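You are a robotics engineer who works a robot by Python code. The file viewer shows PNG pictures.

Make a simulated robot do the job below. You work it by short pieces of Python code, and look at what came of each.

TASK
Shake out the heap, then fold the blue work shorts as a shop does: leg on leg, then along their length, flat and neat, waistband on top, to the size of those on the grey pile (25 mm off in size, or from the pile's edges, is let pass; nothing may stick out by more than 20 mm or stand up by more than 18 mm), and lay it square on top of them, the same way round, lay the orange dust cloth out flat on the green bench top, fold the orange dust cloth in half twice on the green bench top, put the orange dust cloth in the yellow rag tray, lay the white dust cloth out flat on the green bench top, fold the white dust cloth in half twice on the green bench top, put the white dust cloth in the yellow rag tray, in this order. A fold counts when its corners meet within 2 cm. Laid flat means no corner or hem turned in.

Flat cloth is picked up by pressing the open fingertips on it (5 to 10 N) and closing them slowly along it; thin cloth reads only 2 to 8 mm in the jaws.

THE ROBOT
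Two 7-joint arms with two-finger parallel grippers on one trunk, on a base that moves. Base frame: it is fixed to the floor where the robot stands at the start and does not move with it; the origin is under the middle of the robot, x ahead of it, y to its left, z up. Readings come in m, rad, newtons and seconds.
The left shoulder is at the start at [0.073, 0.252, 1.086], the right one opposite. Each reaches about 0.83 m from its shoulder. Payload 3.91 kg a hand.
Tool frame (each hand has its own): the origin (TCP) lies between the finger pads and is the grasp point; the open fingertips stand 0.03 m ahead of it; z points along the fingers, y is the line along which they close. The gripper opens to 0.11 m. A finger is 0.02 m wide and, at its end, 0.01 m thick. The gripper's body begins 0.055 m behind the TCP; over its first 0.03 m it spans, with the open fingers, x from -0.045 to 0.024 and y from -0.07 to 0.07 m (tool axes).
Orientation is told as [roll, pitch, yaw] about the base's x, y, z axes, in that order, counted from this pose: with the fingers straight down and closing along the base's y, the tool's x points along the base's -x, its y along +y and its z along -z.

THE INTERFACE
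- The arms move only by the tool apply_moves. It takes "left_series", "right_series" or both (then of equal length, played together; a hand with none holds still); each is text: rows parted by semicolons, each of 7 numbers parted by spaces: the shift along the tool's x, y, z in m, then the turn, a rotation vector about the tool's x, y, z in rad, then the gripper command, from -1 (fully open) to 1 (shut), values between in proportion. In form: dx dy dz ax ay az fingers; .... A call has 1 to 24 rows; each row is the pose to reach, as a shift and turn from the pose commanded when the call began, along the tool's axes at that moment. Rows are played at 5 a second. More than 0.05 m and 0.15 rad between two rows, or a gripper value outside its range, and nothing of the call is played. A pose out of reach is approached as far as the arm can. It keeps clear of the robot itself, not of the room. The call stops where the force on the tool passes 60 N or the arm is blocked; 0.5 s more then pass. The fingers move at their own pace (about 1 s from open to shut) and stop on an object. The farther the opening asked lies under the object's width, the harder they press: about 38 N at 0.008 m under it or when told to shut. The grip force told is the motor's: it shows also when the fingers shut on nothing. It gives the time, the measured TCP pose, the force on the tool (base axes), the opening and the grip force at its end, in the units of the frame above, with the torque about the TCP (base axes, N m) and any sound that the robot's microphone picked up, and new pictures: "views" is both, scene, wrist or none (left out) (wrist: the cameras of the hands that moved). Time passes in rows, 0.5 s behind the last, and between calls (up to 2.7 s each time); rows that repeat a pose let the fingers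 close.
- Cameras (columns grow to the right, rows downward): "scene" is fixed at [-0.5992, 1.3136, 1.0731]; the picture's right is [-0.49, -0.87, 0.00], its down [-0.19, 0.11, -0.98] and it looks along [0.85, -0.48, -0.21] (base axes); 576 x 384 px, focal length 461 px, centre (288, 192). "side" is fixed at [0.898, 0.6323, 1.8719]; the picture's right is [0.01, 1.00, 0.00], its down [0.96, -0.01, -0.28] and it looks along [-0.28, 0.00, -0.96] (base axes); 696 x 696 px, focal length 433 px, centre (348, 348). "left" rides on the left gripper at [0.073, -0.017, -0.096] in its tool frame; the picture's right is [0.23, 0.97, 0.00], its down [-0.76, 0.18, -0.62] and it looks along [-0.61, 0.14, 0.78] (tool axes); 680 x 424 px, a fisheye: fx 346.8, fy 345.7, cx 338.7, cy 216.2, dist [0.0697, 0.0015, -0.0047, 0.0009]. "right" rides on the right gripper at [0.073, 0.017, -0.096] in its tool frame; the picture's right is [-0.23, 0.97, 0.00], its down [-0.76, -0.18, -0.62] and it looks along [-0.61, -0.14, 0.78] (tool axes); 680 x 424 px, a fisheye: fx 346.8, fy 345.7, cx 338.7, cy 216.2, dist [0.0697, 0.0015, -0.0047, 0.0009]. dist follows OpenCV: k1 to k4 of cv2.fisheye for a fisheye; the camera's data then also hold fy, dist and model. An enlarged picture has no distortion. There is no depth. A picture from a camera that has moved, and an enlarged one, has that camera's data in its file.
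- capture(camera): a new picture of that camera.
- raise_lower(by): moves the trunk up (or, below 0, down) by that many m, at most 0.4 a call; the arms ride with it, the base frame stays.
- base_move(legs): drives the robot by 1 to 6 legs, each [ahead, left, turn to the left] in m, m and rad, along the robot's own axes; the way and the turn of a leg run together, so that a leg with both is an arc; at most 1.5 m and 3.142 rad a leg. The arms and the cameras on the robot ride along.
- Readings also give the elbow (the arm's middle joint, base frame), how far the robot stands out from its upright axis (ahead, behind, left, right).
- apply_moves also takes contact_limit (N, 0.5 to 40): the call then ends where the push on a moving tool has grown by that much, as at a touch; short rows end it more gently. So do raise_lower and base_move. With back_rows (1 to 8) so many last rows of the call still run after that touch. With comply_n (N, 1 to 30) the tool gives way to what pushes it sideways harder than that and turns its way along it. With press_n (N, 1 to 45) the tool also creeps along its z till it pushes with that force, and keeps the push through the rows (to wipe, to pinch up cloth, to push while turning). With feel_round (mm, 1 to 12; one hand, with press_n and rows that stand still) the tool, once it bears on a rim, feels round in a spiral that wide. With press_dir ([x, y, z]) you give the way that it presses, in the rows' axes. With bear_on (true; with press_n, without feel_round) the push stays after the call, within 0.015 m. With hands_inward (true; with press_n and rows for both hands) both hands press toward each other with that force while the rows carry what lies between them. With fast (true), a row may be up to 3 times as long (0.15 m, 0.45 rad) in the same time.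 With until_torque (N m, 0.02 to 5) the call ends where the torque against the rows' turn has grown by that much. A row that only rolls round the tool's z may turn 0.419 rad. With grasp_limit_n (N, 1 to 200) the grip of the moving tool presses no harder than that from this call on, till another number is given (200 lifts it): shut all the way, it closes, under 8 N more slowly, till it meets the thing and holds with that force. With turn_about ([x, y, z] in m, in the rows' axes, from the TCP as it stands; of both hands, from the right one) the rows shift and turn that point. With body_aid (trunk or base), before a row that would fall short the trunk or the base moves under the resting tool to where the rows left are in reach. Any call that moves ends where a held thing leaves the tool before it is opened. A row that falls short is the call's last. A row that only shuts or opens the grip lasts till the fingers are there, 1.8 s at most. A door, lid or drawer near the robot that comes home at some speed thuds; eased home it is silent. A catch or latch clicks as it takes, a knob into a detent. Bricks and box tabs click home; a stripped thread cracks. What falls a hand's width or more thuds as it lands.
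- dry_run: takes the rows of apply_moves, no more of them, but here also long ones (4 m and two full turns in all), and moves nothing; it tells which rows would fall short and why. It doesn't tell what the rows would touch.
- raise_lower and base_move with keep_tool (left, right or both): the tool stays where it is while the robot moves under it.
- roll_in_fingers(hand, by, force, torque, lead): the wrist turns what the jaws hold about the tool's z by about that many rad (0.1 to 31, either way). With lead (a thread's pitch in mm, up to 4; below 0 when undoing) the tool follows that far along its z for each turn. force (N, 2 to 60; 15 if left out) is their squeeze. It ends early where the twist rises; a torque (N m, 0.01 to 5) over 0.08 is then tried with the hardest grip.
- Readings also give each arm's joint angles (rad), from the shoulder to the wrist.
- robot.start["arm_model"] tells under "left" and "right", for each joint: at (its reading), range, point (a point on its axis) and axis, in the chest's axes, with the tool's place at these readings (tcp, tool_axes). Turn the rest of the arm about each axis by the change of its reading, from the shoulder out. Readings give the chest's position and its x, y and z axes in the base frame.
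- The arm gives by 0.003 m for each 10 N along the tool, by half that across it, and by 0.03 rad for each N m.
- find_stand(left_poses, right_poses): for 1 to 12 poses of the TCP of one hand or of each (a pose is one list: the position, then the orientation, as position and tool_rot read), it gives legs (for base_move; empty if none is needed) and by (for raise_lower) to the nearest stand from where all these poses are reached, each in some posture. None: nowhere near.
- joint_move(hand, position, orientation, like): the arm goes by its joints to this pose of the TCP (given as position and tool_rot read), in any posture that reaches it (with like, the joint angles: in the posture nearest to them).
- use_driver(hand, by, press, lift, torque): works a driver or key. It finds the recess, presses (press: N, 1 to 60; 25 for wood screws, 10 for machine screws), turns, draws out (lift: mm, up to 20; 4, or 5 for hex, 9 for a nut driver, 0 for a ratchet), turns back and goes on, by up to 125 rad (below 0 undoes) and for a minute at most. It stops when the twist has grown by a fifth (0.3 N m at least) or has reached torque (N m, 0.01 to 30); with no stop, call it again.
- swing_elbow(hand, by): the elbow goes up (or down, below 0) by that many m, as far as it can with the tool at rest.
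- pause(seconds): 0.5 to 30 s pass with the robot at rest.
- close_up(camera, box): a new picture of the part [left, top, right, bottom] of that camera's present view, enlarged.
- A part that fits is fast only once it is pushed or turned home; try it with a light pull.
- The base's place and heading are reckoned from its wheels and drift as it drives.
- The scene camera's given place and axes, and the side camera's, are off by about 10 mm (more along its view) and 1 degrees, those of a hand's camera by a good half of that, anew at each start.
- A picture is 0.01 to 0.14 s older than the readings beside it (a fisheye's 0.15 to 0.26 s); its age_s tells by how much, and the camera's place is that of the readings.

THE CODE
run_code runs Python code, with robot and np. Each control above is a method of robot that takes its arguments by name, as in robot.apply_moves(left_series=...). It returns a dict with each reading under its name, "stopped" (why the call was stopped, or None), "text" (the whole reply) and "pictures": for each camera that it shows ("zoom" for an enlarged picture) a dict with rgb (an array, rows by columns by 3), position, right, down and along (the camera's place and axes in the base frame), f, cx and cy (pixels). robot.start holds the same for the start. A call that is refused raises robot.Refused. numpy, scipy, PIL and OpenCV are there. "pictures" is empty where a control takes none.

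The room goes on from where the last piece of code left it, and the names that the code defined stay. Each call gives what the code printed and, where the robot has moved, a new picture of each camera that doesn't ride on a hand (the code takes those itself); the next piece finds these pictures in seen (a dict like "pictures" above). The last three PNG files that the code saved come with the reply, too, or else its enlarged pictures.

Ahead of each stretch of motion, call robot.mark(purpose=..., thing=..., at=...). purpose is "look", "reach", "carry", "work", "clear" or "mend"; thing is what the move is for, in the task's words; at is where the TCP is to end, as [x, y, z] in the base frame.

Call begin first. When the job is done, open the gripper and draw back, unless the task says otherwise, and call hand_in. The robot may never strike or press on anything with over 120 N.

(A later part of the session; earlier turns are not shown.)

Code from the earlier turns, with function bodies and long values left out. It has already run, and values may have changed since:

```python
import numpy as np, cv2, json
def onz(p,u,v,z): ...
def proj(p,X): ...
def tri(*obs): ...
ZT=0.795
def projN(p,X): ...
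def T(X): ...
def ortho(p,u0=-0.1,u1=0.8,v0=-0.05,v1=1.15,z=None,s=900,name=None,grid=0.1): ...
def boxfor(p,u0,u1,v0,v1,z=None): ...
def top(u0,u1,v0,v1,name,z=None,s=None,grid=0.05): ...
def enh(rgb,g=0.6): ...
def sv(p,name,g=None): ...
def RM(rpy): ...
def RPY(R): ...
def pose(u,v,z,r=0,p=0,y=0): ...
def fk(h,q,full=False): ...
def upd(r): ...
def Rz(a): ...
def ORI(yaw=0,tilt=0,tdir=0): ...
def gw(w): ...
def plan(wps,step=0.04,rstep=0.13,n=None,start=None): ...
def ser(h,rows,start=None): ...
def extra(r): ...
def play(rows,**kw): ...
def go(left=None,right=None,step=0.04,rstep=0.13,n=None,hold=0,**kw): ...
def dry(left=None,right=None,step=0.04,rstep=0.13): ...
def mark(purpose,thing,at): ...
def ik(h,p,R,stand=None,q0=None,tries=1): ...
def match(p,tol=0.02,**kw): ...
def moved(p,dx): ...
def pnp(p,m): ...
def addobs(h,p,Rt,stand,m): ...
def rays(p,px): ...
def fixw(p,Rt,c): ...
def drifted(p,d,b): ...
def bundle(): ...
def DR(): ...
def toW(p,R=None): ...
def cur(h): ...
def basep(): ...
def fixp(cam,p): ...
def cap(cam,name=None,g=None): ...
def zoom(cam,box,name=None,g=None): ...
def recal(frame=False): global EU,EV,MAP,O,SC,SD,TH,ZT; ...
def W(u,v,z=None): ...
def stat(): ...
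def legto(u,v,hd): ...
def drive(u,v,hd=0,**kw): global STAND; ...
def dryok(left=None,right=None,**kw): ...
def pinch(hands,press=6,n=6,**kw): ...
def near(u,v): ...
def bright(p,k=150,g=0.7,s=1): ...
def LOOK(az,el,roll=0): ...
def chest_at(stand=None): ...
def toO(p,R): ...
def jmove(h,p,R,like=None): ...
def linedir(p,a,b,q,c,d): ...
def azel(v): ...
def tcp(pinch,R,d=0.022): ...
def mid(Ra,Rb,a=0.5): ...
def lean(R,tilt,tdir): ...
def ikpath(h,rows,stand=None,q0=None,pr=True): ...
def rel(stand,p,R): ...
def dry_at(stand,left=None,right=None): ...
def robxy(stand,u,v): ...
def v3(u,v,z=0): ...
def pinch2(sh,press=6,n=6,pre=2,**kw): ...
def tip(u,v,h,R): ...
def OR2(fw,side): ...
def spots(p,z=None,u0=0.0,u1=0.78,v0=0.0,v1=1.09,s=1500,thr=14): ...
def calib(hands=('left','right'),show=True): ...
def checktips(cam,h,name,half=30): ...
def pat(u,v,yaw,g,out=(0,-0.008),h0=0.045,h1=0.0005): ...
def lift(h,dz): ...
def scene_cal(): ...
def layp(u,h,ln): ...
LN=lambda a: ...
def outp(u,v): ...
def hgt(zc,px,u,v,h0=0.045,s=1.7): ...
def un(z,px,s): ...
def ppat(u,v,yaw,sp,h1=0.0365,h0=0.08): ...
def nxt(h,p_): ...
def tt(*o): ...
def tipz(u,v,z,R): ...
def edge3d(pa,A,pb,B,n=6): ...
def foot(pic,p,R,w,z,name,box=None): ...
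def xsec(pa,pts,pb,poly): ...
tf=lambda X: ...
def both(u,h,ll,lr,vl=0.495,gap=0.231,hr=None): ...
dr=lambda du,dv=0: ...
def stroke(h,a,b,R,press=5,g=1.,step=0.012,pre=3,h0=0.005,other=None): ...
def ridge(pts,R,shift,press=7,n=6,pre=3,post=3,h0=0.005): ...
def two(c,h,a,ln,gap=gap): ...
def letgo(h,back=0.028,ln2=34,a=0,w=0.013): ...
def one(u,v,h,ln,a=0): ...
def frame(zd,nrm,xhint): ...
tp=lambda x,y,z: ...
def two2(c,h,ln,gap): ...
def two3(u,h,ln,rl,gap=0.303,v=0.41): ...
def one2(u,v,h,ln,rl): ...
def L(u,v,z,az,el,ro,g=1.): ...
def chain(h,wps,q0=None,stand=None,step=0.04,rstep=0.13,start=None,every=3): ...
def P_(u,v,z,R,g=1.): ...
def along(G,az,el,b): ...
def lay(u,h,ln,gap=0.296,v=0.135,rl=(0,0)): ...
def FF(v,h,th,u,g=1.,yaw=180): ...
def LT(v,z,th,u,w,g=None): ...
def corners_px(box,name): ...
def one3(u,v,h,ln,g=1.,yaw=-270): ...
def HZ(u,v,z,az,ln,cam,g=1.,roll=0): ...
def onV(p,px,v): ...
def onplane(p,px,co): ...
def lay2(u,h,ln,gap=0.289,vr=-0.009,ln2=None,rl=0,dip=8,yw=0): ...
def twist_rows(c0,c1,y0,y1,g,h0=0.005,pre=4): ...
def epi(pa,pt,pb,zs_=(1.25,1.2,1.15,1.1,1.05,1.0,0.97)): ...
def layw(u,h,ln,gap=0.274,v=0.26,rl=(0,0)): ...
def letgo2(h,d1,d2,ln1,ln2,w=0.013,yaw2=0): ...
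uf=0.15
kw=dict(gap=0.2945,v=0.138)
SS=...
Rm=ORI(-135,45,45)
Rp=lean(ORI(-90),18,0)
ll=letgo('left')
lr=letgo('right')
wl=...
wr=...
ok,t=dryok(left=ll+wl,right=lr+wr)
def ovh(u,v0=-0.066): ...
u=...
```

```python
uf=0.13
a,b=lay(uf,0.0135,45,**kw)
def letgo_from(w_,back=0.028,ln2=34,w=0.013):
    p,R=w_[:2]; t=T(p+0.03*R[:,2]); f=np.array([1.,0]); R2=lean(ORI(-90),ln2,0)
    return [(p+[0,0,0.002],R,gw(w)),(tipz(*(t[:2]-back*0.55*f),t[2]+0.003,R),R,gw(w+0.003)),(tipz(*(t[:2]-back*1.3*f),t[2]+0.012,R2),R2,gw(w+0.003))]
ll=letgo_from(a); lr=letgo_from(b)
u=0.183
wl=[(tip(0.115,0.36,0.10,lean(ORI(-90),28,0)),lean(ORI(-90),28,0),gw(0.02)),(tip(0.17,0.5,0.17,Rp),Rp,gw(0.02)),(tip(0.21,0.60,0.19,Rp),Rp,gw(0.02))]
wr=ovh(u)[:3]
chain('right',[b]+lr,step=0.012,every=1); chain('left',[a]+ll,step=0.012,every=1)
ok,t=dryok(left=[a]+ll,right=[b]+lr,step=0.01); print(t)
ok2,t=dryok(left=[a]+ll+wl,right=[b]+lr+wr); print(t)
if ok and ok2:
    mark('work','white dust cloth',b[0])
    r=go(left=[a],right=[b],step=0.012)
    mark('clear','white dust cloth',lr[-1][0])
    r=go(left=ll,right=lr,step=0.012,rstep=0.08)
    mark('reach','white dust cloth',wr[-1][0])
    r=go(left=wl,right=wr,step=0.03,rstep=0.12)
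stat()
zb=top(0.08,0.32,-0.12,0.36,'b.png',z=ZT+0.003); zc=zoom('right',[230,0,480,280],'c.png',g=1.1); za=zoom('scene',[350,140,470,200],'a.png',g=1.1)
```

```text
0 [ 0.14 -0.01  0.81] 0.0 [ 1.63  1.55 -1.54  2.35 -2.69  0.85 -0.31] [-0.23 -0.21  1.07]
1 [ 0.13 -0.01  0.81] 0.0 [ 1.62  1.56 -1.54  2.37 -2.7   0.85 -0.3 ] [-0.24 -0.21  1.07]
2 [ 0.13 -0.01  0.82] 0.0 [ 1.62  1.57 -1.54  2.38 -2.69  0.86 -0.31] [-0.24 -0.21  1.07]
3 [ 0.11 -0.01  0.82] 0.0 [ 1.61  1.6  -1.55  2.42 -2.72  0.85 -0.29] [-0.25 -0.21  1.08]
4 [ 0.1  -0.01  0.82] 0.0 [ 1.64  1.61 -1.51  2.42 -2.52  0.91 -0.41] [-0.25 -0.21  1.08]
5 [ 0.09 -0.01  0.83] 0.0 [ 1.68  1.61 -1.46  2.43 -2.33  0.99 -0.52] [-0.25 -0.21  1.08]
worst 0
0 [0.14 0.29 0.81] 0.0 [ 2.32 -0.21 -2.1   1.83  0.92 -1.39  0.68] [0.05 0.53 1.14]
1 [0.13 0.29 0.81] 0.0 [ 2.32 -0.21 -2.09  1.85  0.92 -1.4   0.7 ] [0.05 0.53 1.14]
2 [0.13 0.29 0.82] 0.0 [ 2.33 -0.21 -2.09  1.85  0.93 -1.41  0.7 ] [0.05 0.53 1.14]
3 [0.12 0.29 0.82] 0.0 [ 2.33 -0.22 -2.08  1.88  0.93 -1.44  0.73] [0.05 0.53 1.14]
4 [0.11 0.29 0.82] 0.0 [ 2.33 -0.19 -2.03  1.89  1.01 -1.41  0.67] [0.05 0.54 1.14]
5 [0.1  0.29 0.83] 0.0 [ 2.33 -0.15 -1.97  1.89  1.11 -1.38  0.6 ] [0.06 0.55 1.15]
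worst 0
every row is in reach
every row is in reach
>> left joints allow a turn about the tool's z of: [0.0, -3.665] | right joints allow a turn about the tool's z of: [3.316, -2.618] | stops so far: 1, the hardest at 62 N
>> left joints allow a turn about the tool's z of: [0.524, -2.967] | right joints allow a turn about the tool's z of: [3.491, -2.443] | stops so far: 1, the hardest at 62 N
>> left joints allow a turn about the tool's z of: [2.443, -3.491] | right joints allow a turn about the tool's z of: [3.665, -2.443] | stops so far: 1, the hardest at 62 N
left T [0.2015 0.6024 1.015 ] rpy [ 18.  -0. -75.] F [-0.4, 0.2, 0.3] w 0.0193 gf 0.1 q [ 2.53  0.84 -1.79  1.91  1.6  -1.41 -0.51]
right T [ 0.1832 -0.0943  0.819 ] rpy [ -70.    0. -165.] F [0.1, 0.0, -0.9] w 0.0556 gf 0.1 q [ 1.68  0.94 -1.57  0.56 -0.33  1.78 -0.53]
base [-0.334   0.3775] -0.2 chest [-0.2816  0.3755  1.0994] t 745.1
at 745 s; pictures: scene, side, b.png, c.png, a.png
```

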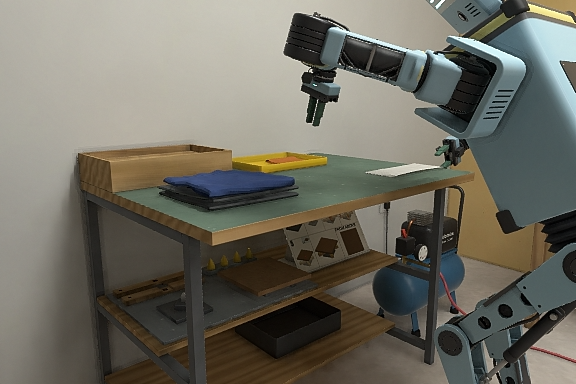

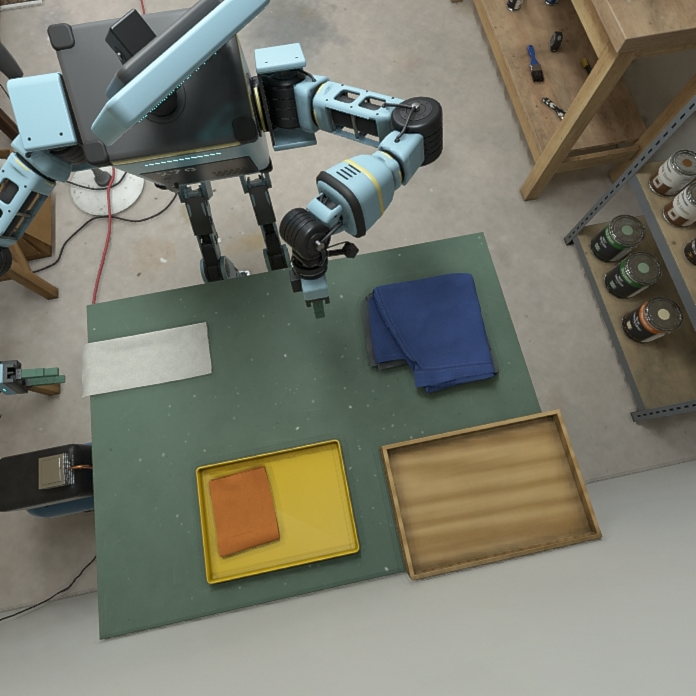

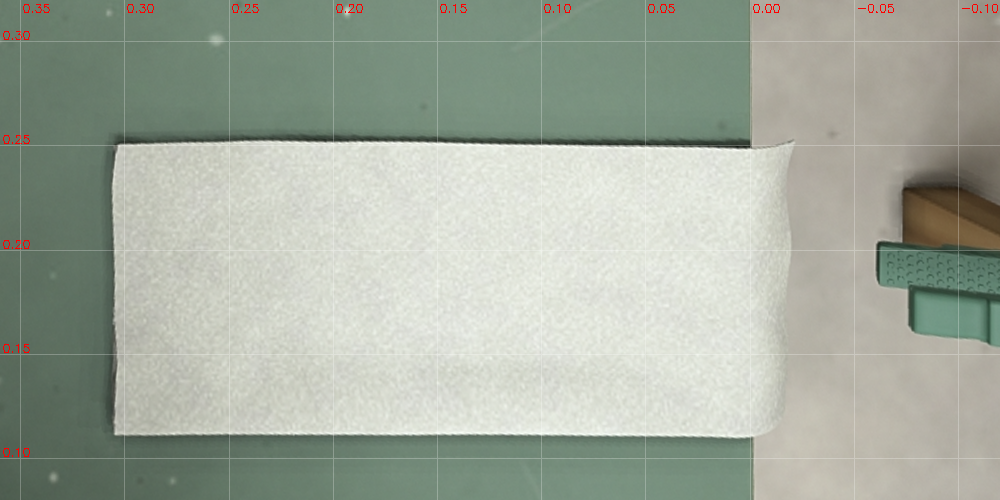

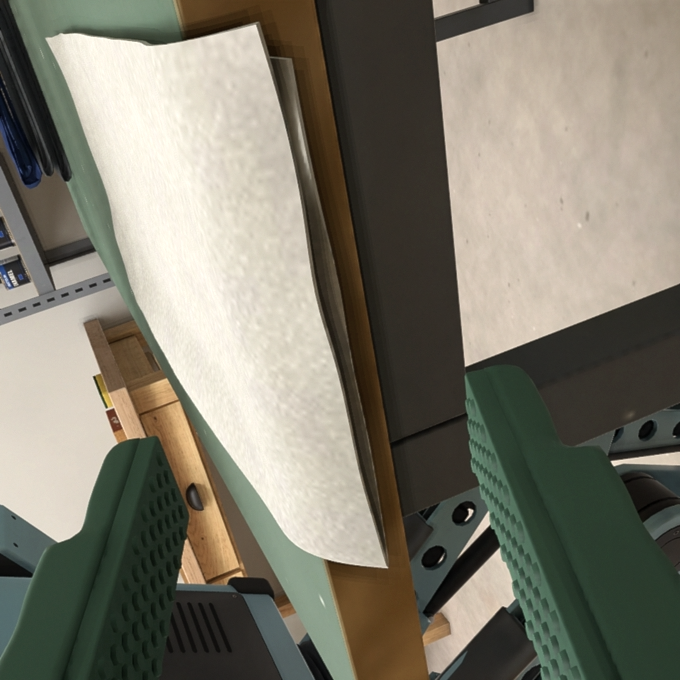

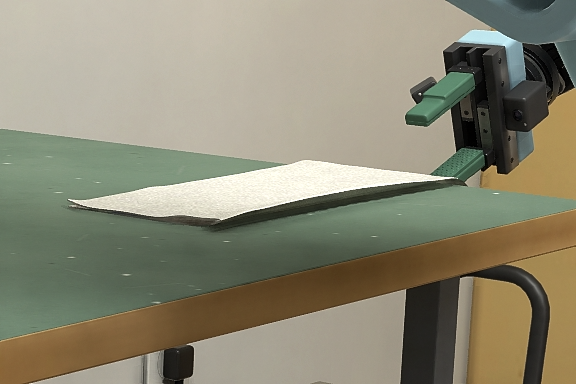

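```python
for Lh in (0.026,0.03):
  for ang in (35,45,55,65,75):
    a_=np.radians(ang); X=(-0.003-Lh*np.cos(a_),0.801-Lh*np.sin(a_)); print(Lh,ang,np.round(X,4),[np.round(projN(zc,W(uq,*X))) for uq in (0.245,0.18,0.115)])
print([np.round(projN(zc,W(uq,-0.003,0.77))) for uq in (0.25,0.18,0.11)],[np.round(projN(zc,W(uq,-0.003,ZT))) for uq in (0.25,0.18,0.11)])
zs=zoom('side',[65,330,125,410],'b.png',g=1.0)
```

```text
0.026 35 [-0.0243  0.7861] [array([280.,  40.]), array([342., 357.]), array([381., 558.])]
0.026 45 [-0.0214  0.7826] [array([292.,  35.]), array([350., 349.]), array([388., 548.])]
0.026 55 [-0.0179  0.7797] [array([299.,  31.]), array([355., 340.]), array([391., 539.])]
0.026 65 [-0.014   0.7774] [array([303.,  28.]), array([357., 332.]), array([392., 529.])]
0.026 75 [-0.0097  0.7759] [array([303.,  26.]), array([356., 325.]), array([391., 520.])]
0.03 35 [-0.0276  0.7838] [array([297.,  36.]), array([356., 359.]), array([393., 561.])]
0.03 45 [-0.0242  0.7798] [array([310.,  30.]), array([365., 348.]), array([400., 550.])]
0.03 55 [-0.0202  0.7764] [array([319.,  26.]), array([371., 338.]), array([404., 538.])]
0.03 65 [-0.0157  0.7738] [array([323.,  23.]), array([373., 329.]), array([405., 527.])]
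0.03 75 [-0.0108  0.772 ] [array([322.,  21.]), array([371., 321.]), array([403., 517.])]
[array([312., -10.]), array([366., 310.]), array([400., 515.])] [array([179.,  29.]), array([263., 348.]), array([317., 549.])]
at 745 s; pictures: b.png
```

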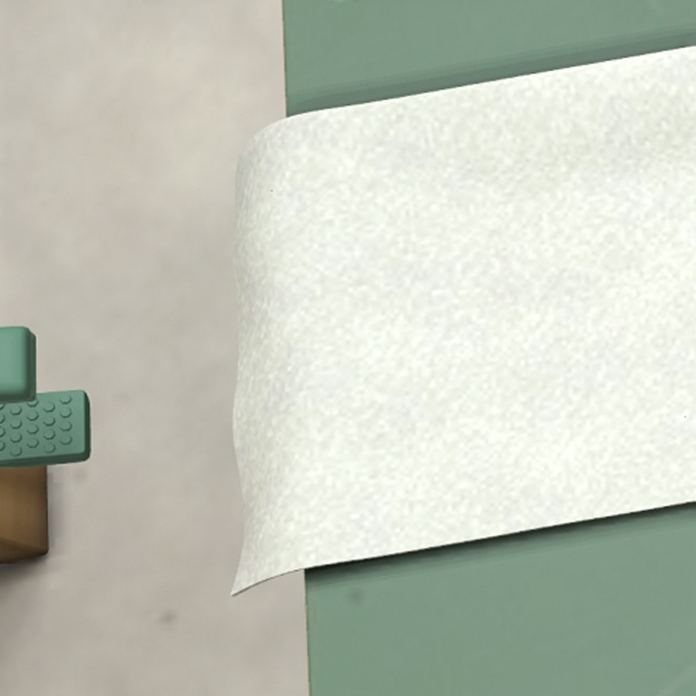

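```python
ug=0.181
wr=[LT(-0.045,0.766,77,ug,0.056),LT(-0.0105,0.766,79,ug,0.054)]
ok,t=dryok(right=wr); print(t)
if ok:
    mark('reach','white dust cloth',FF(-0.003,0.014,75,ug)[0])
    r=go(right=wr,step=0.014,rstep=0.08); stat()
    zc=zoom('right',[230,60,480,300],'c.png',g=1.1); zs=zoom('side',[60,325,130,405],'b.png',g=1.0)
```

```text
every row is in reach
>> right joints allow a turn about the tool's z of: [3.665, -2.618] | stops so far: 1, the hardest at 62 N
left T [0.2015 0.6023 1.015 ] rpy [ 18.  -0. -75.] F [0.1, -0.3, -0.6] w 0.0193 gf 0.1 q [ 2.53  0.84 -1.79  1.91  1.6  -1.41 -0.51]
right T [ 0.1823 -0.0347  0.7979] rpy [ -79.   -0. -165.] F [0.6, 0.4, -0.1] w 0.0536 gf 0.0 q [ 1.56  0.93 -1.5   0.72 -0.22  1.7  -0.52]
base [-0.334   0.3775] -0.2 chest [-0.2816  0.3754  1.0994] t 746.6
at 747 s; pictures: scene, side, c.png, b.png
```

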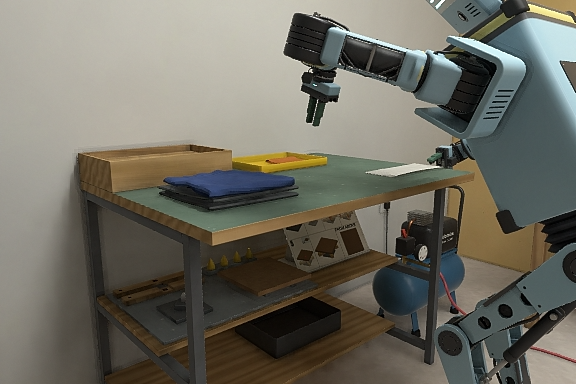

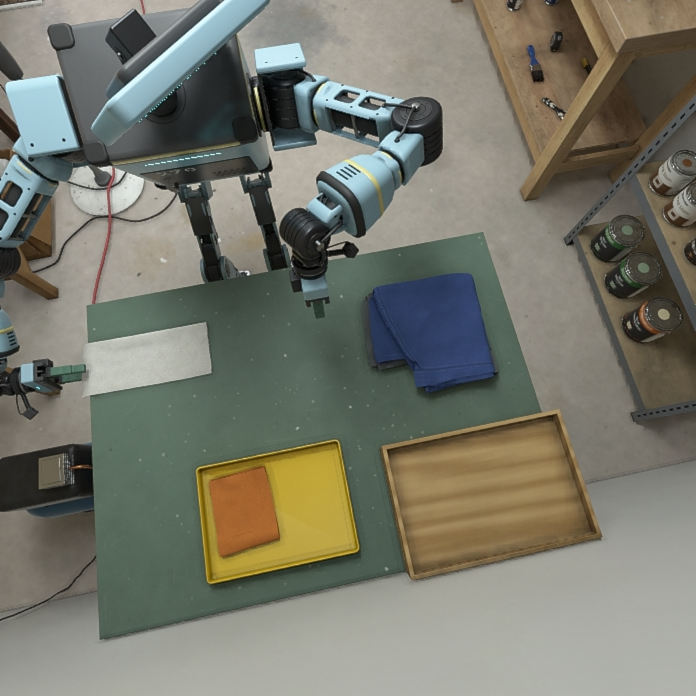

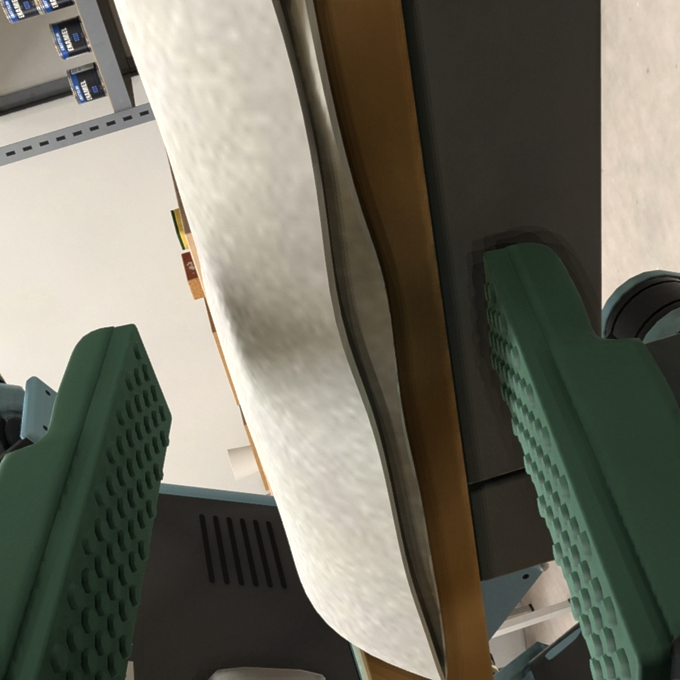

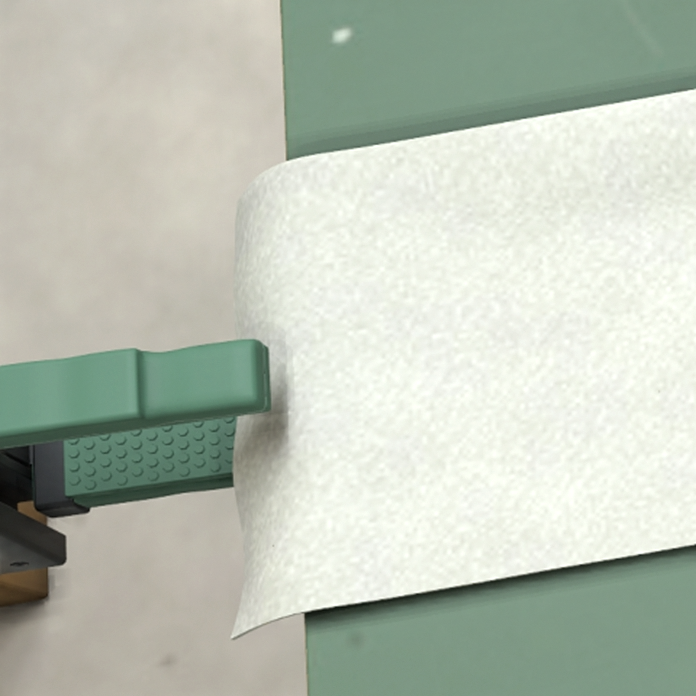

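```python
r=go(right=[LT(-0.009,0.781,79,ug,0.05),LT(-0.007,0.801,77,ug,0.04)],step=0.007,contact_limit=10); stat()
zc=zoom('right',[230,60,480,300],'c.png',g=1.1); zs=zoom('side',[60,325,130,405],'b.png',g=1.0)
```

```text
>> right joints allow a turn about the tool's z of: [3.665, -2.618] | stops so far: 1, the hardest at 62 N
left T [0.2014 0.6023 1.0151] rpy [ 18.  -0. -75.] F [0.7, -0.2, -0.2] w 0.0193 gf 0.1 q [ 2.53  0.84 -1.79  1.91  1.6  -1.41 -0.51]
right T [ 0.1794 -0.0328  0.828 ] rpy [ -77.    0. -165.] F [0.5, 0.2, -0.4] w 0.0404 gf 0.0 q [ 1.6   1.03 -1.49  0.9  -0.25  1.6  -0.45]
base [-0.334   0.3775] -0.2 chest [-0.2818  0.3753  1.0994] t 748.3
at 748 s; pictures: scene, side, c.png, b.png
```

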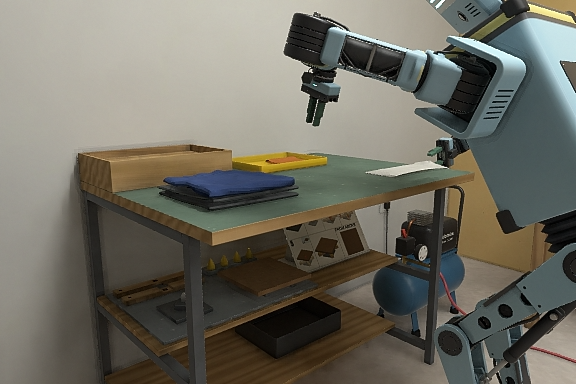

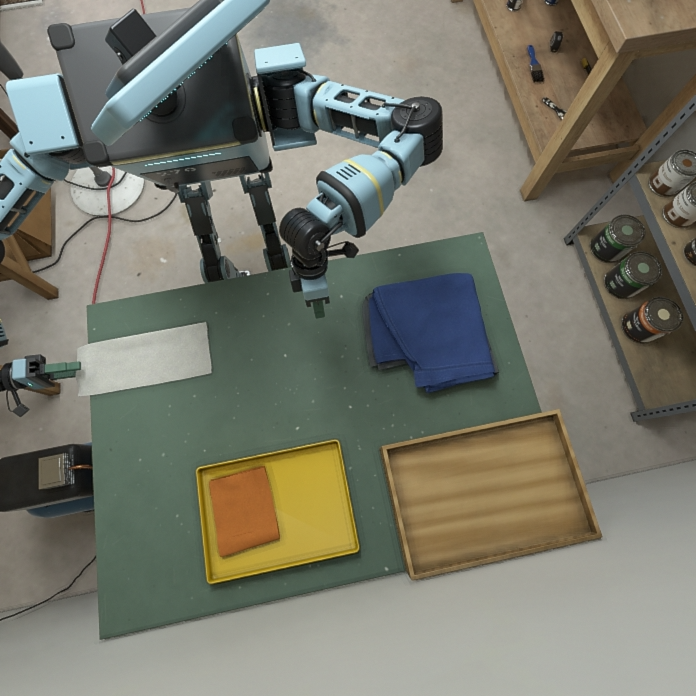

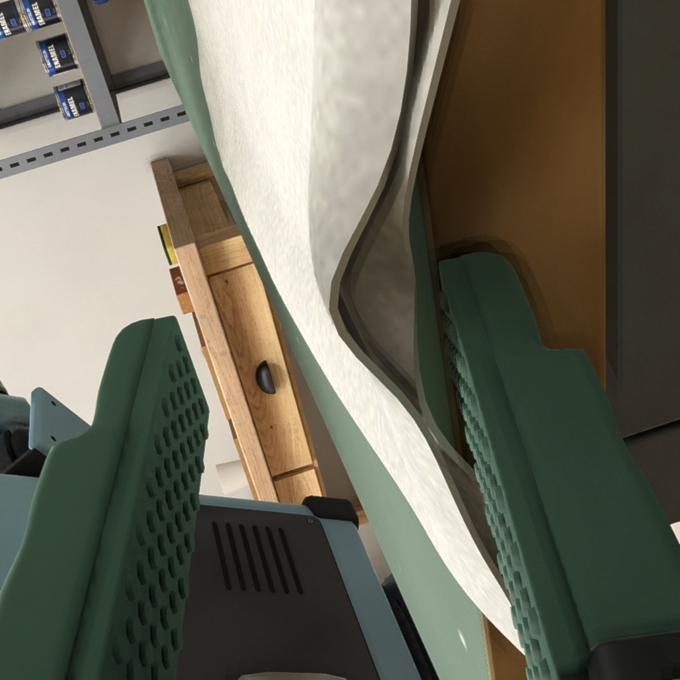

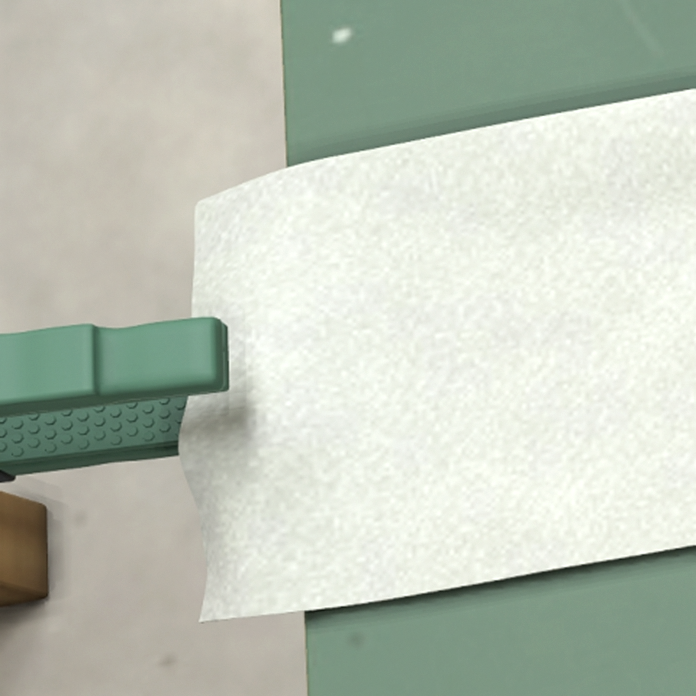

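```python
e2=FF(-0.003,0.014,74,ug,1.)
mark('work','white dust cloth',e2[0])
r=play({'right':[(e2[0],e2[1],gw(0.03)),e2,e2]}); stat()
zc=zoom('right',[230,60,480,300],'c.png',g=1.1); zs=zoom('side',[60,325,130,405],'b.png',g=1.0); zb=top(0.08,0.32,-0.12,0.36,'a.png',z=ZT+0.003,grid=0.02)
```

```text
>> right joints allow a turn about the tool's z of: [3.665, -2.618] | stops so far: 1, the hardest at 62 N
left T [0.2014 0.6023 1.0151] rpy [ 18.  -0. -75.] F [0.2, 0.1, 0.3] w 0.0193 gf 0.0 q [ 2.53  0.84 -1.79  1.91  1.6  -1.41 -0.51]
right T [ 0.1817 -0.0322  0.8215] rpy [ -74.    0. -165.] F [-0.6, 0.0, 0.1] w 0.0026 gf 37.9 q [ 1.65  1.03 -1.56  0.92 -0.26  1.57 -0.46]
base [-0.334   0.3775] -0.2 chest [-0.2817  0.3754  1.0993] t 749.8
at 750 s; pictures: scene, side, c.png, b.png, a.png
```

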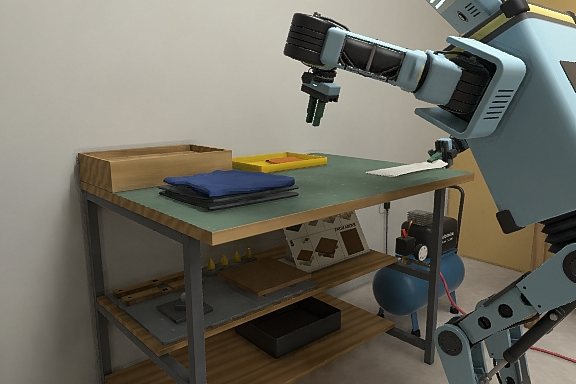

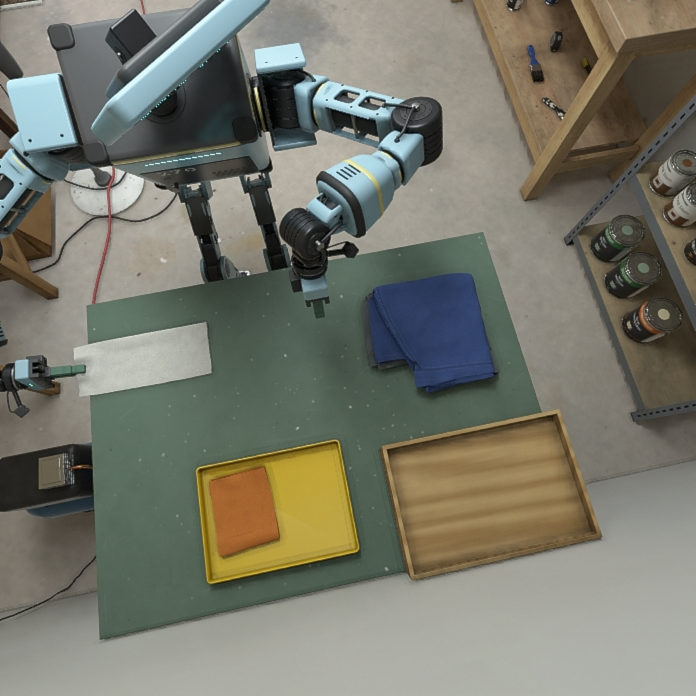

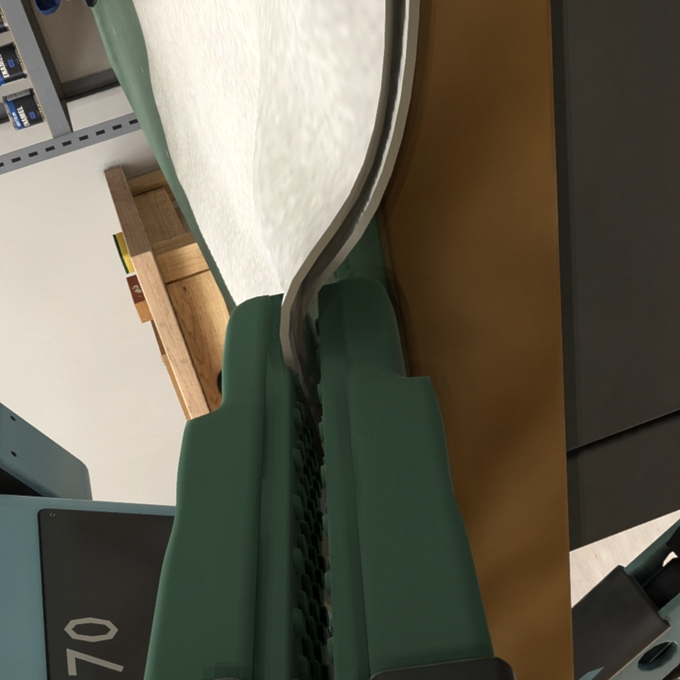

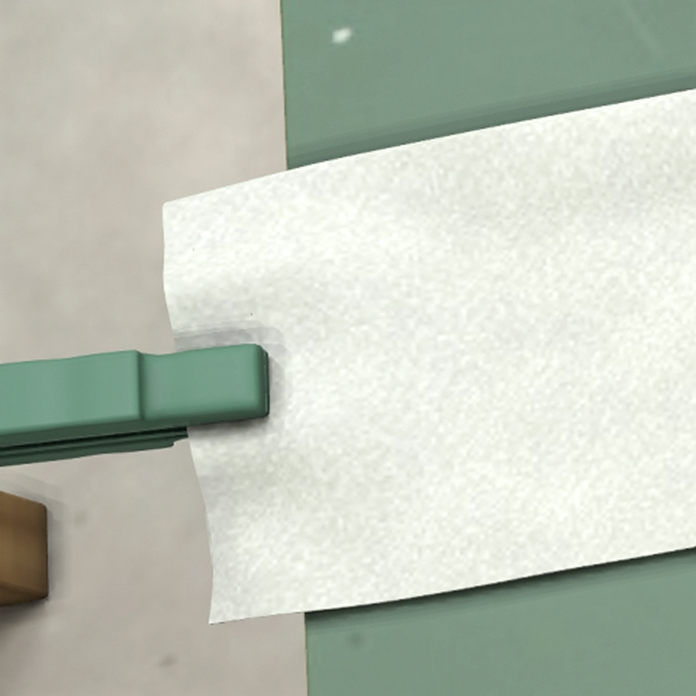

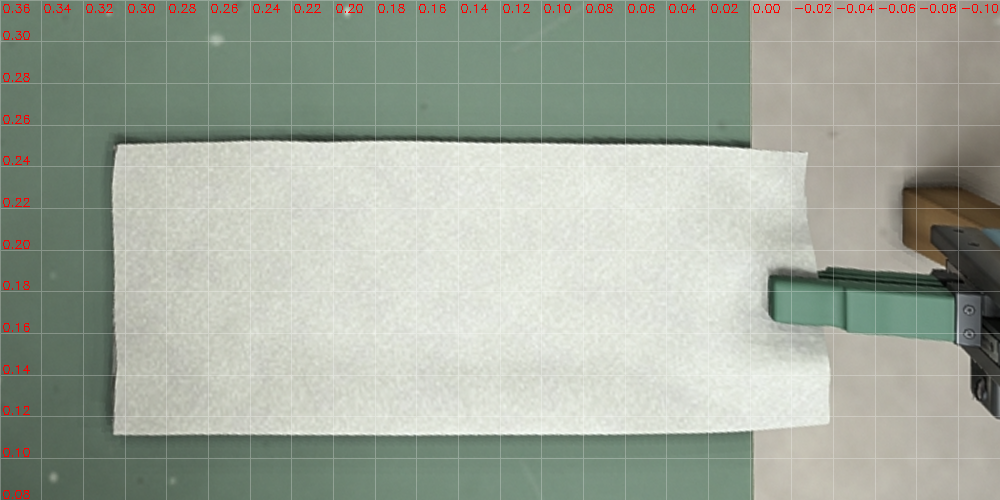

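```python
u=ug; ue=0.181
wr=[FF(0.012,0.055,58,u),FF(0.06,0.103,32,u),FF(0.137,0.122,0,u),FF(0.203,0.087,-23,ue),FF(0.2495,0.045,-39,ue),FF(0.272,0.022,-46,ue)]
ok,t=dryok(right=wr); print(t)
if ok:
    mark('work','white dust cloth',wr[-1][0])
    r=go(right=wr,step=0.017,rstep=0.1); stat()
    zs=zoom('side',[135,308,235,393],'b.png',g=1.0); zc=zoom('right',[190,0,370,150],'c.png',g=1.1); za=zoom('scene',[358,140,433,190],'a.png',g=1.1)
```

```text
every row is in reach
>> right joints allow a turn about the tool's z of: [2.094, -3.84] | stops so far: 1, the hardest at 62 N
>> right joints allow a turn about the tool's z of: [1.745, -4.189] | stops so far: 1, the hardest at 62 N
left T [0.2013 0.603  1.0151] rpy [ 18.  -0. -75.] F [0.0, 0.1, -0.3] w 0.0193 gf 0.0 q [ 2.56  0.84 -1.81  1.91  1.61 -1.41 -0.51]
right T [0.179  0.2954 0.8451] rpy [  46.    0. -165.] F [-0.3, -0.1, 0.7] w 0.0026 gf 38.1 q [ 2.21 -0.09 -2.09  1.26 -1.53  1.87  1.28]
base [-0.3339  0.3776] -0.2 chest [-0.2805  0.375   1.0978] t 756.0
at 756 s; pictures: scene, side, b.png, c.png, a.png
```

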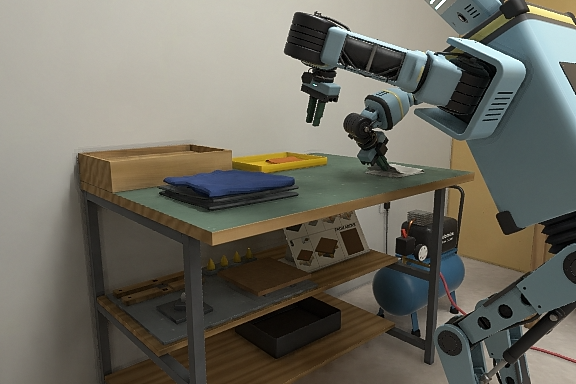

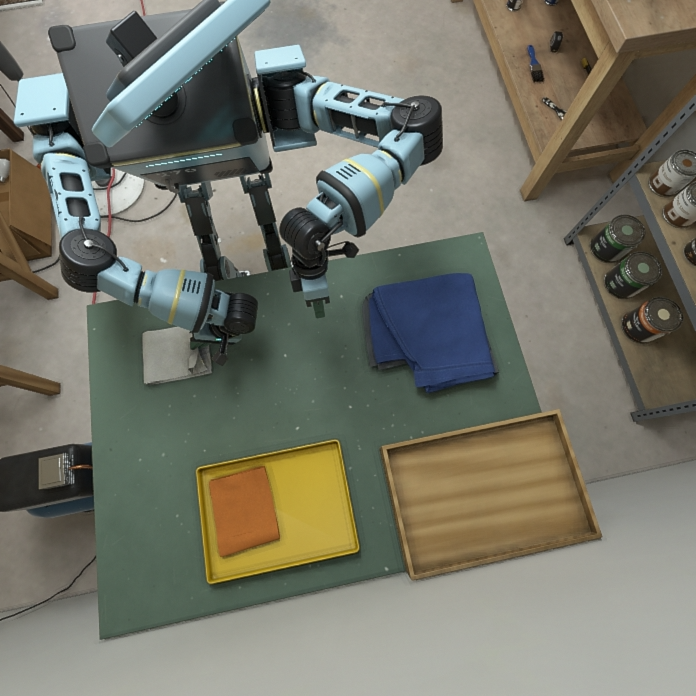

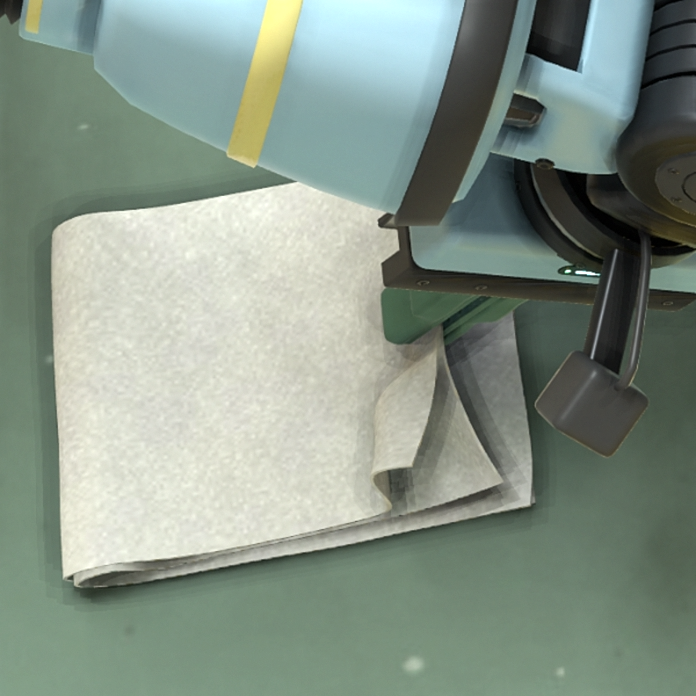

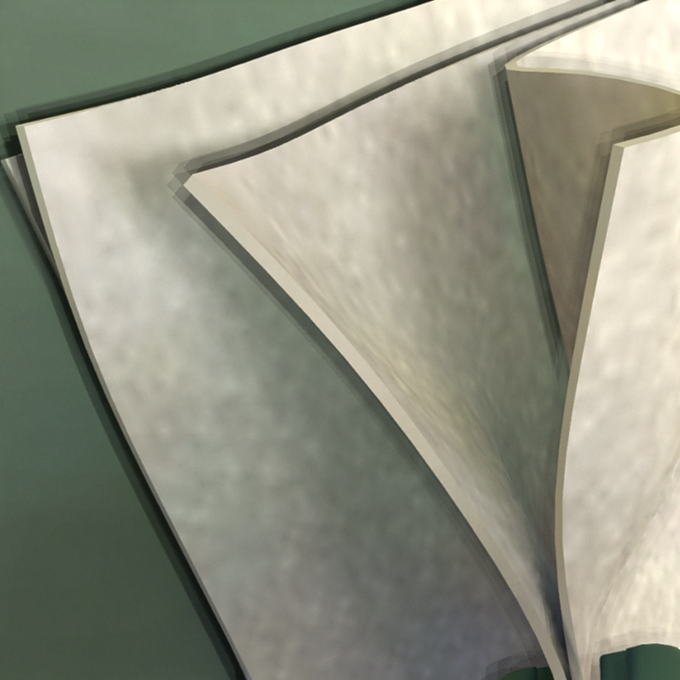

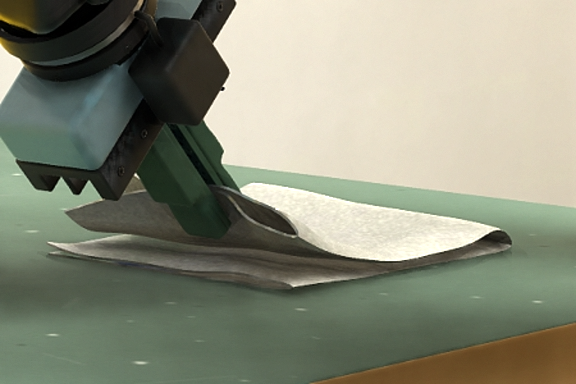

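```python
pl=cap('left','a.png'); pr=cap('right','b.png')
for nm,a_,b_ in (('base lower',(535,502),(3,160)),('base upper',(531,506),(20,127)),('3rd',(501,484),(186,180)),('top corner',(412,467),(620,145)),('top bend',(390,511),(507,67))): print(nm,tt((zs,*a_),(zc,*b_)))
print(np.round(projN(pl,W(0.24,0.28,ZT+0.02))))
z3=zoom('right',[280,0,480,160],'c.png',g=1.1)
```

```text
base lower (array([0.249 , 0.3045, 0.7992]), array([0.0002, 0.0002]))
base upper (array([0.251 , 0.3035, 0.8026]), array([0.0005, 0.0005]))
3rd (array([0.2447, 0.2978, 0.8165]), array([0.0003, 0.0003]))
top corner (array([0.2399, 0.2755, 0.8434]), array([0.0007, 0.0007]))
top bend (array([0.2448, 0.2556, 0.8107]), array([0.0008, 0.0008]))
[266. 298.]
at 756 s; pictures: a.png, b.png, c.png
```

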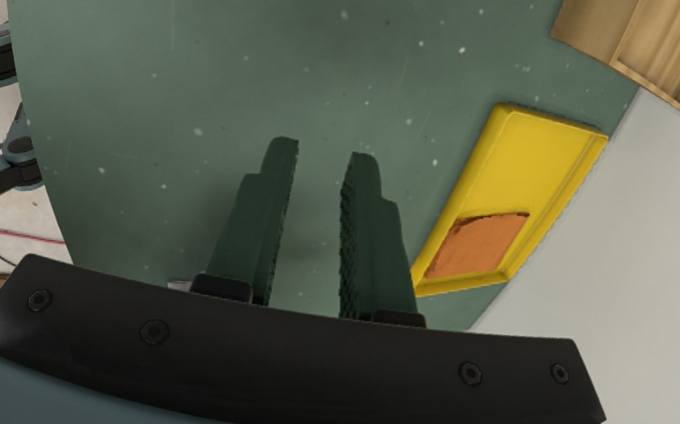

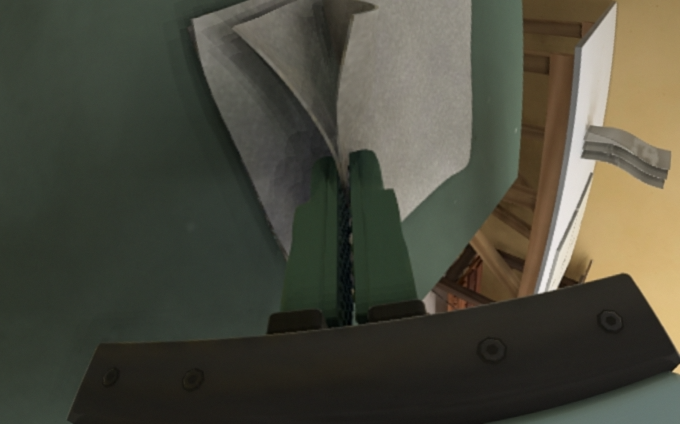

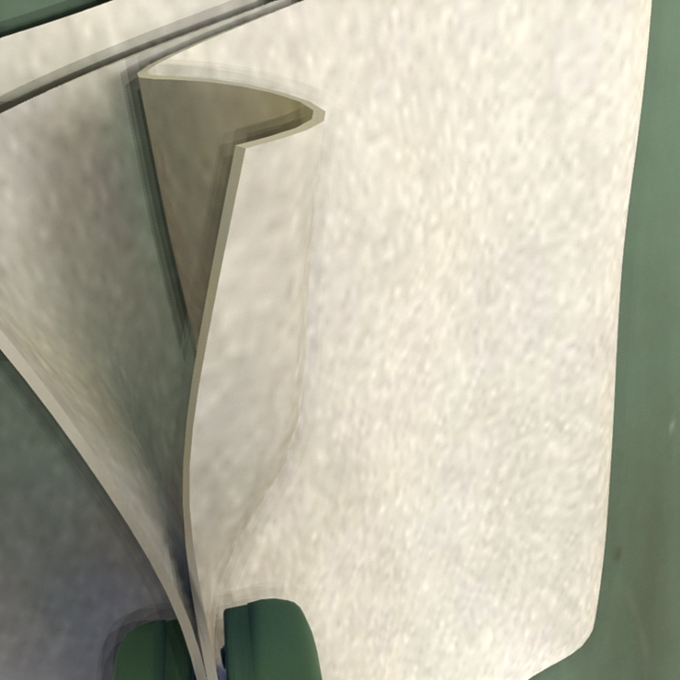

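```python
wr=[FF(0.2735,0.025,-57,ue+0.001)]
chain('right',wr,rstep=0.05,every=1)
ok,t=dryok(right=wr,rstep=0.05); print(t)
if ok:
    mark('work','white dust cloth',wr[-1][0])
    r=go(right=wr,step=0.017,rstep=0.08); stat()
    zs=zoom('side',[135,308,235,393],'b.png',g=1.0); zc=zoom('right',[190,0,420,180],'c.png',g=1.1); za=zoom('scene',[358,140,433,190],'a.png',g=1.1)
```

```text
0 [0.18 0.27 0.82] 0.0 [ 2.2  -0.12 -2.11  1.23 -1.53  1.9   1.27] [0.06 0.19 1.1 ]
1 [0.18 0.27 0.82] 0.0 [ 2.19 -0.15 -2.13  1.19 -1.53  1.93  1.25] [0.06 0.2  1.1 ]
2 [0.18 0.27 0.82] 0.0 [ 2.18 -0.18 -2.16  1.15 -1.54  1.96  1.24] [0.06 0.21 1.09]
3 [0.18 0.27 0.82] 0.0 [ 2.18 -0.22 -2.21  1.11 -1.51  1.97  1.22] [0.06 0.22 1.09]
worst 0
every row is in reach
>> right joints allow a turn about the tool's z of: [1.745, -4.189] | stops so far: 1, the hardest at 62 N
left T [0.2013 0.6014 1.0138] rpy [ 18.  -0. -75.] F [-0.2, -0.5, 0.6] w 0.0193 gf 0.1 q [ 2.56  0.84 -1.81  1.91  1.61 -1.41 -0.51]
right T [0.184  0.2974 0.84  ] rpy [  57.   -0. -165.] F [-0.1, 0.0, 0.3] w 0.0026 gf 38.1 q [ 2.15 -0.21 -2.18  1.09 -1.55  1.99  1.21]
base [-0.334   0.3775] -0.2 chest [-0.2804  0.3752  1.0978] t 757.2
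at 757 s; pictures: scene, side, b.png, c.png, a.png
```

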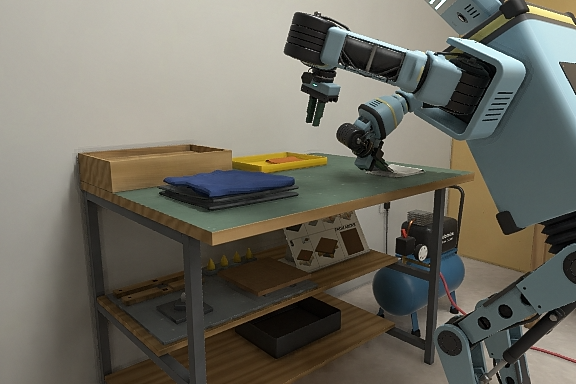

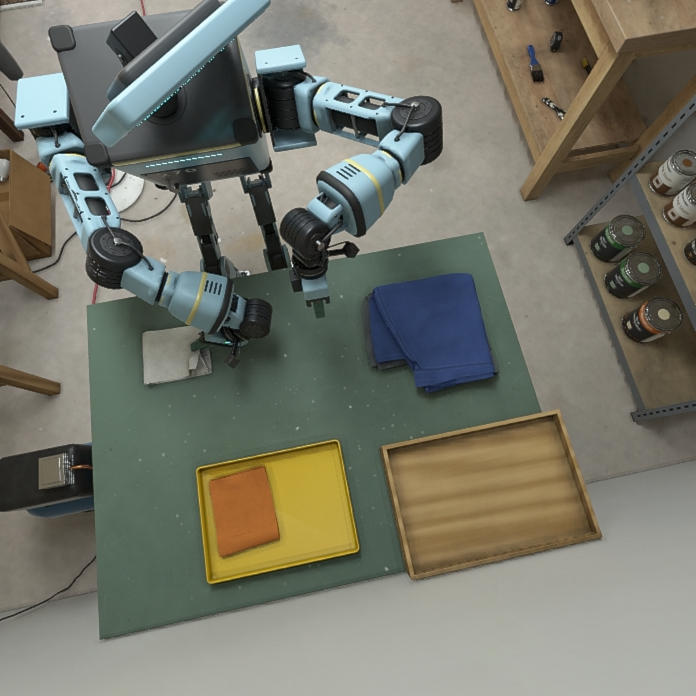

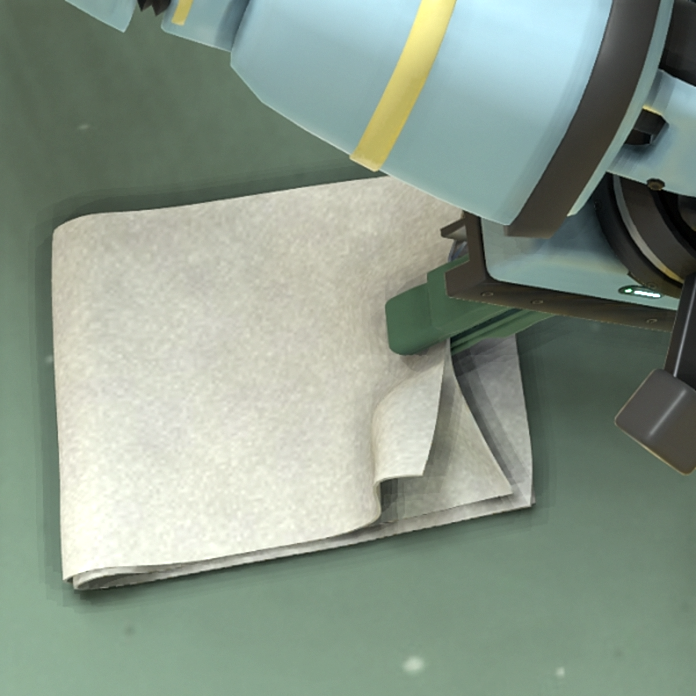

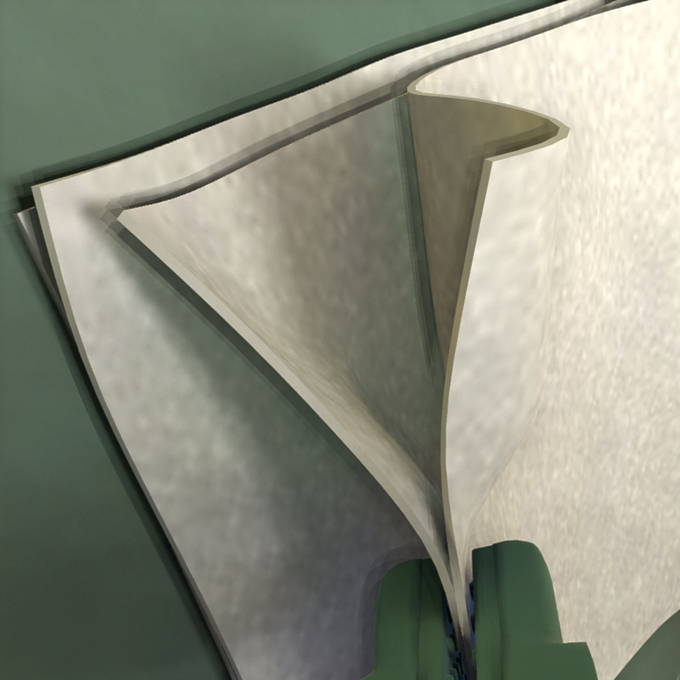

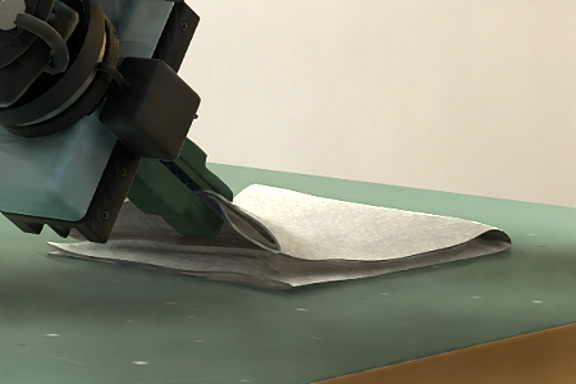

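```python
ue=0.182
wr=[FF(0.2745,0.025,-57,ue,gw(0.013)),FF(0.291,0.026,-56,ue,gw(0.015)),FF(0.313,0.032,-48,ue,gw(0.016)),FF(0.328,0.06,-28,ue,gw(0.016))]
ok,t=dryok(right=wr,step=0.011); print(t)
if ok:
    mark('clear','white dust cloth',wr[-1][0])
    r=go(right=wr,step=0.011,rstep=0.09); stat()
    zs=zoom('side',[135,308,235,393],'b.png',g=1.0); zc=zoom('right',[280,0,560,230],'c.png',g=1.1); za=zoom('scene',[358,140,433,190],'a.png',g=1.1)
```

```text
every row is in reach
>> right joints allow a turn about the tool's z of: [1.745, -4.189] | stops so far: 1, the hardest at 62 N
left T [0.1996 0.6015 1.0158] rpy [ 18.  -0. -75.] F [0.5, 0.6, -0.3] w 0.0193 gf 0.1 q [ 2.55  0.84 -1.81  1.91  1.61 -1.4  -0.51]
right T [0.1816 0.341  0.8859] rpy [  28.    0. -165.] F [0.9, 0.2, -0.3] w 0.016 gf 0.1 q [ 2.28 -0.02 -1.92  1.32 -1.46  1.74  1.27]
base [-0.334   0.3775] -0.2 chest [-0.2821  0.3735  1.0983] t 759.1
at 759 s; pictures: scene, side, b.png, c.png, a.png
```

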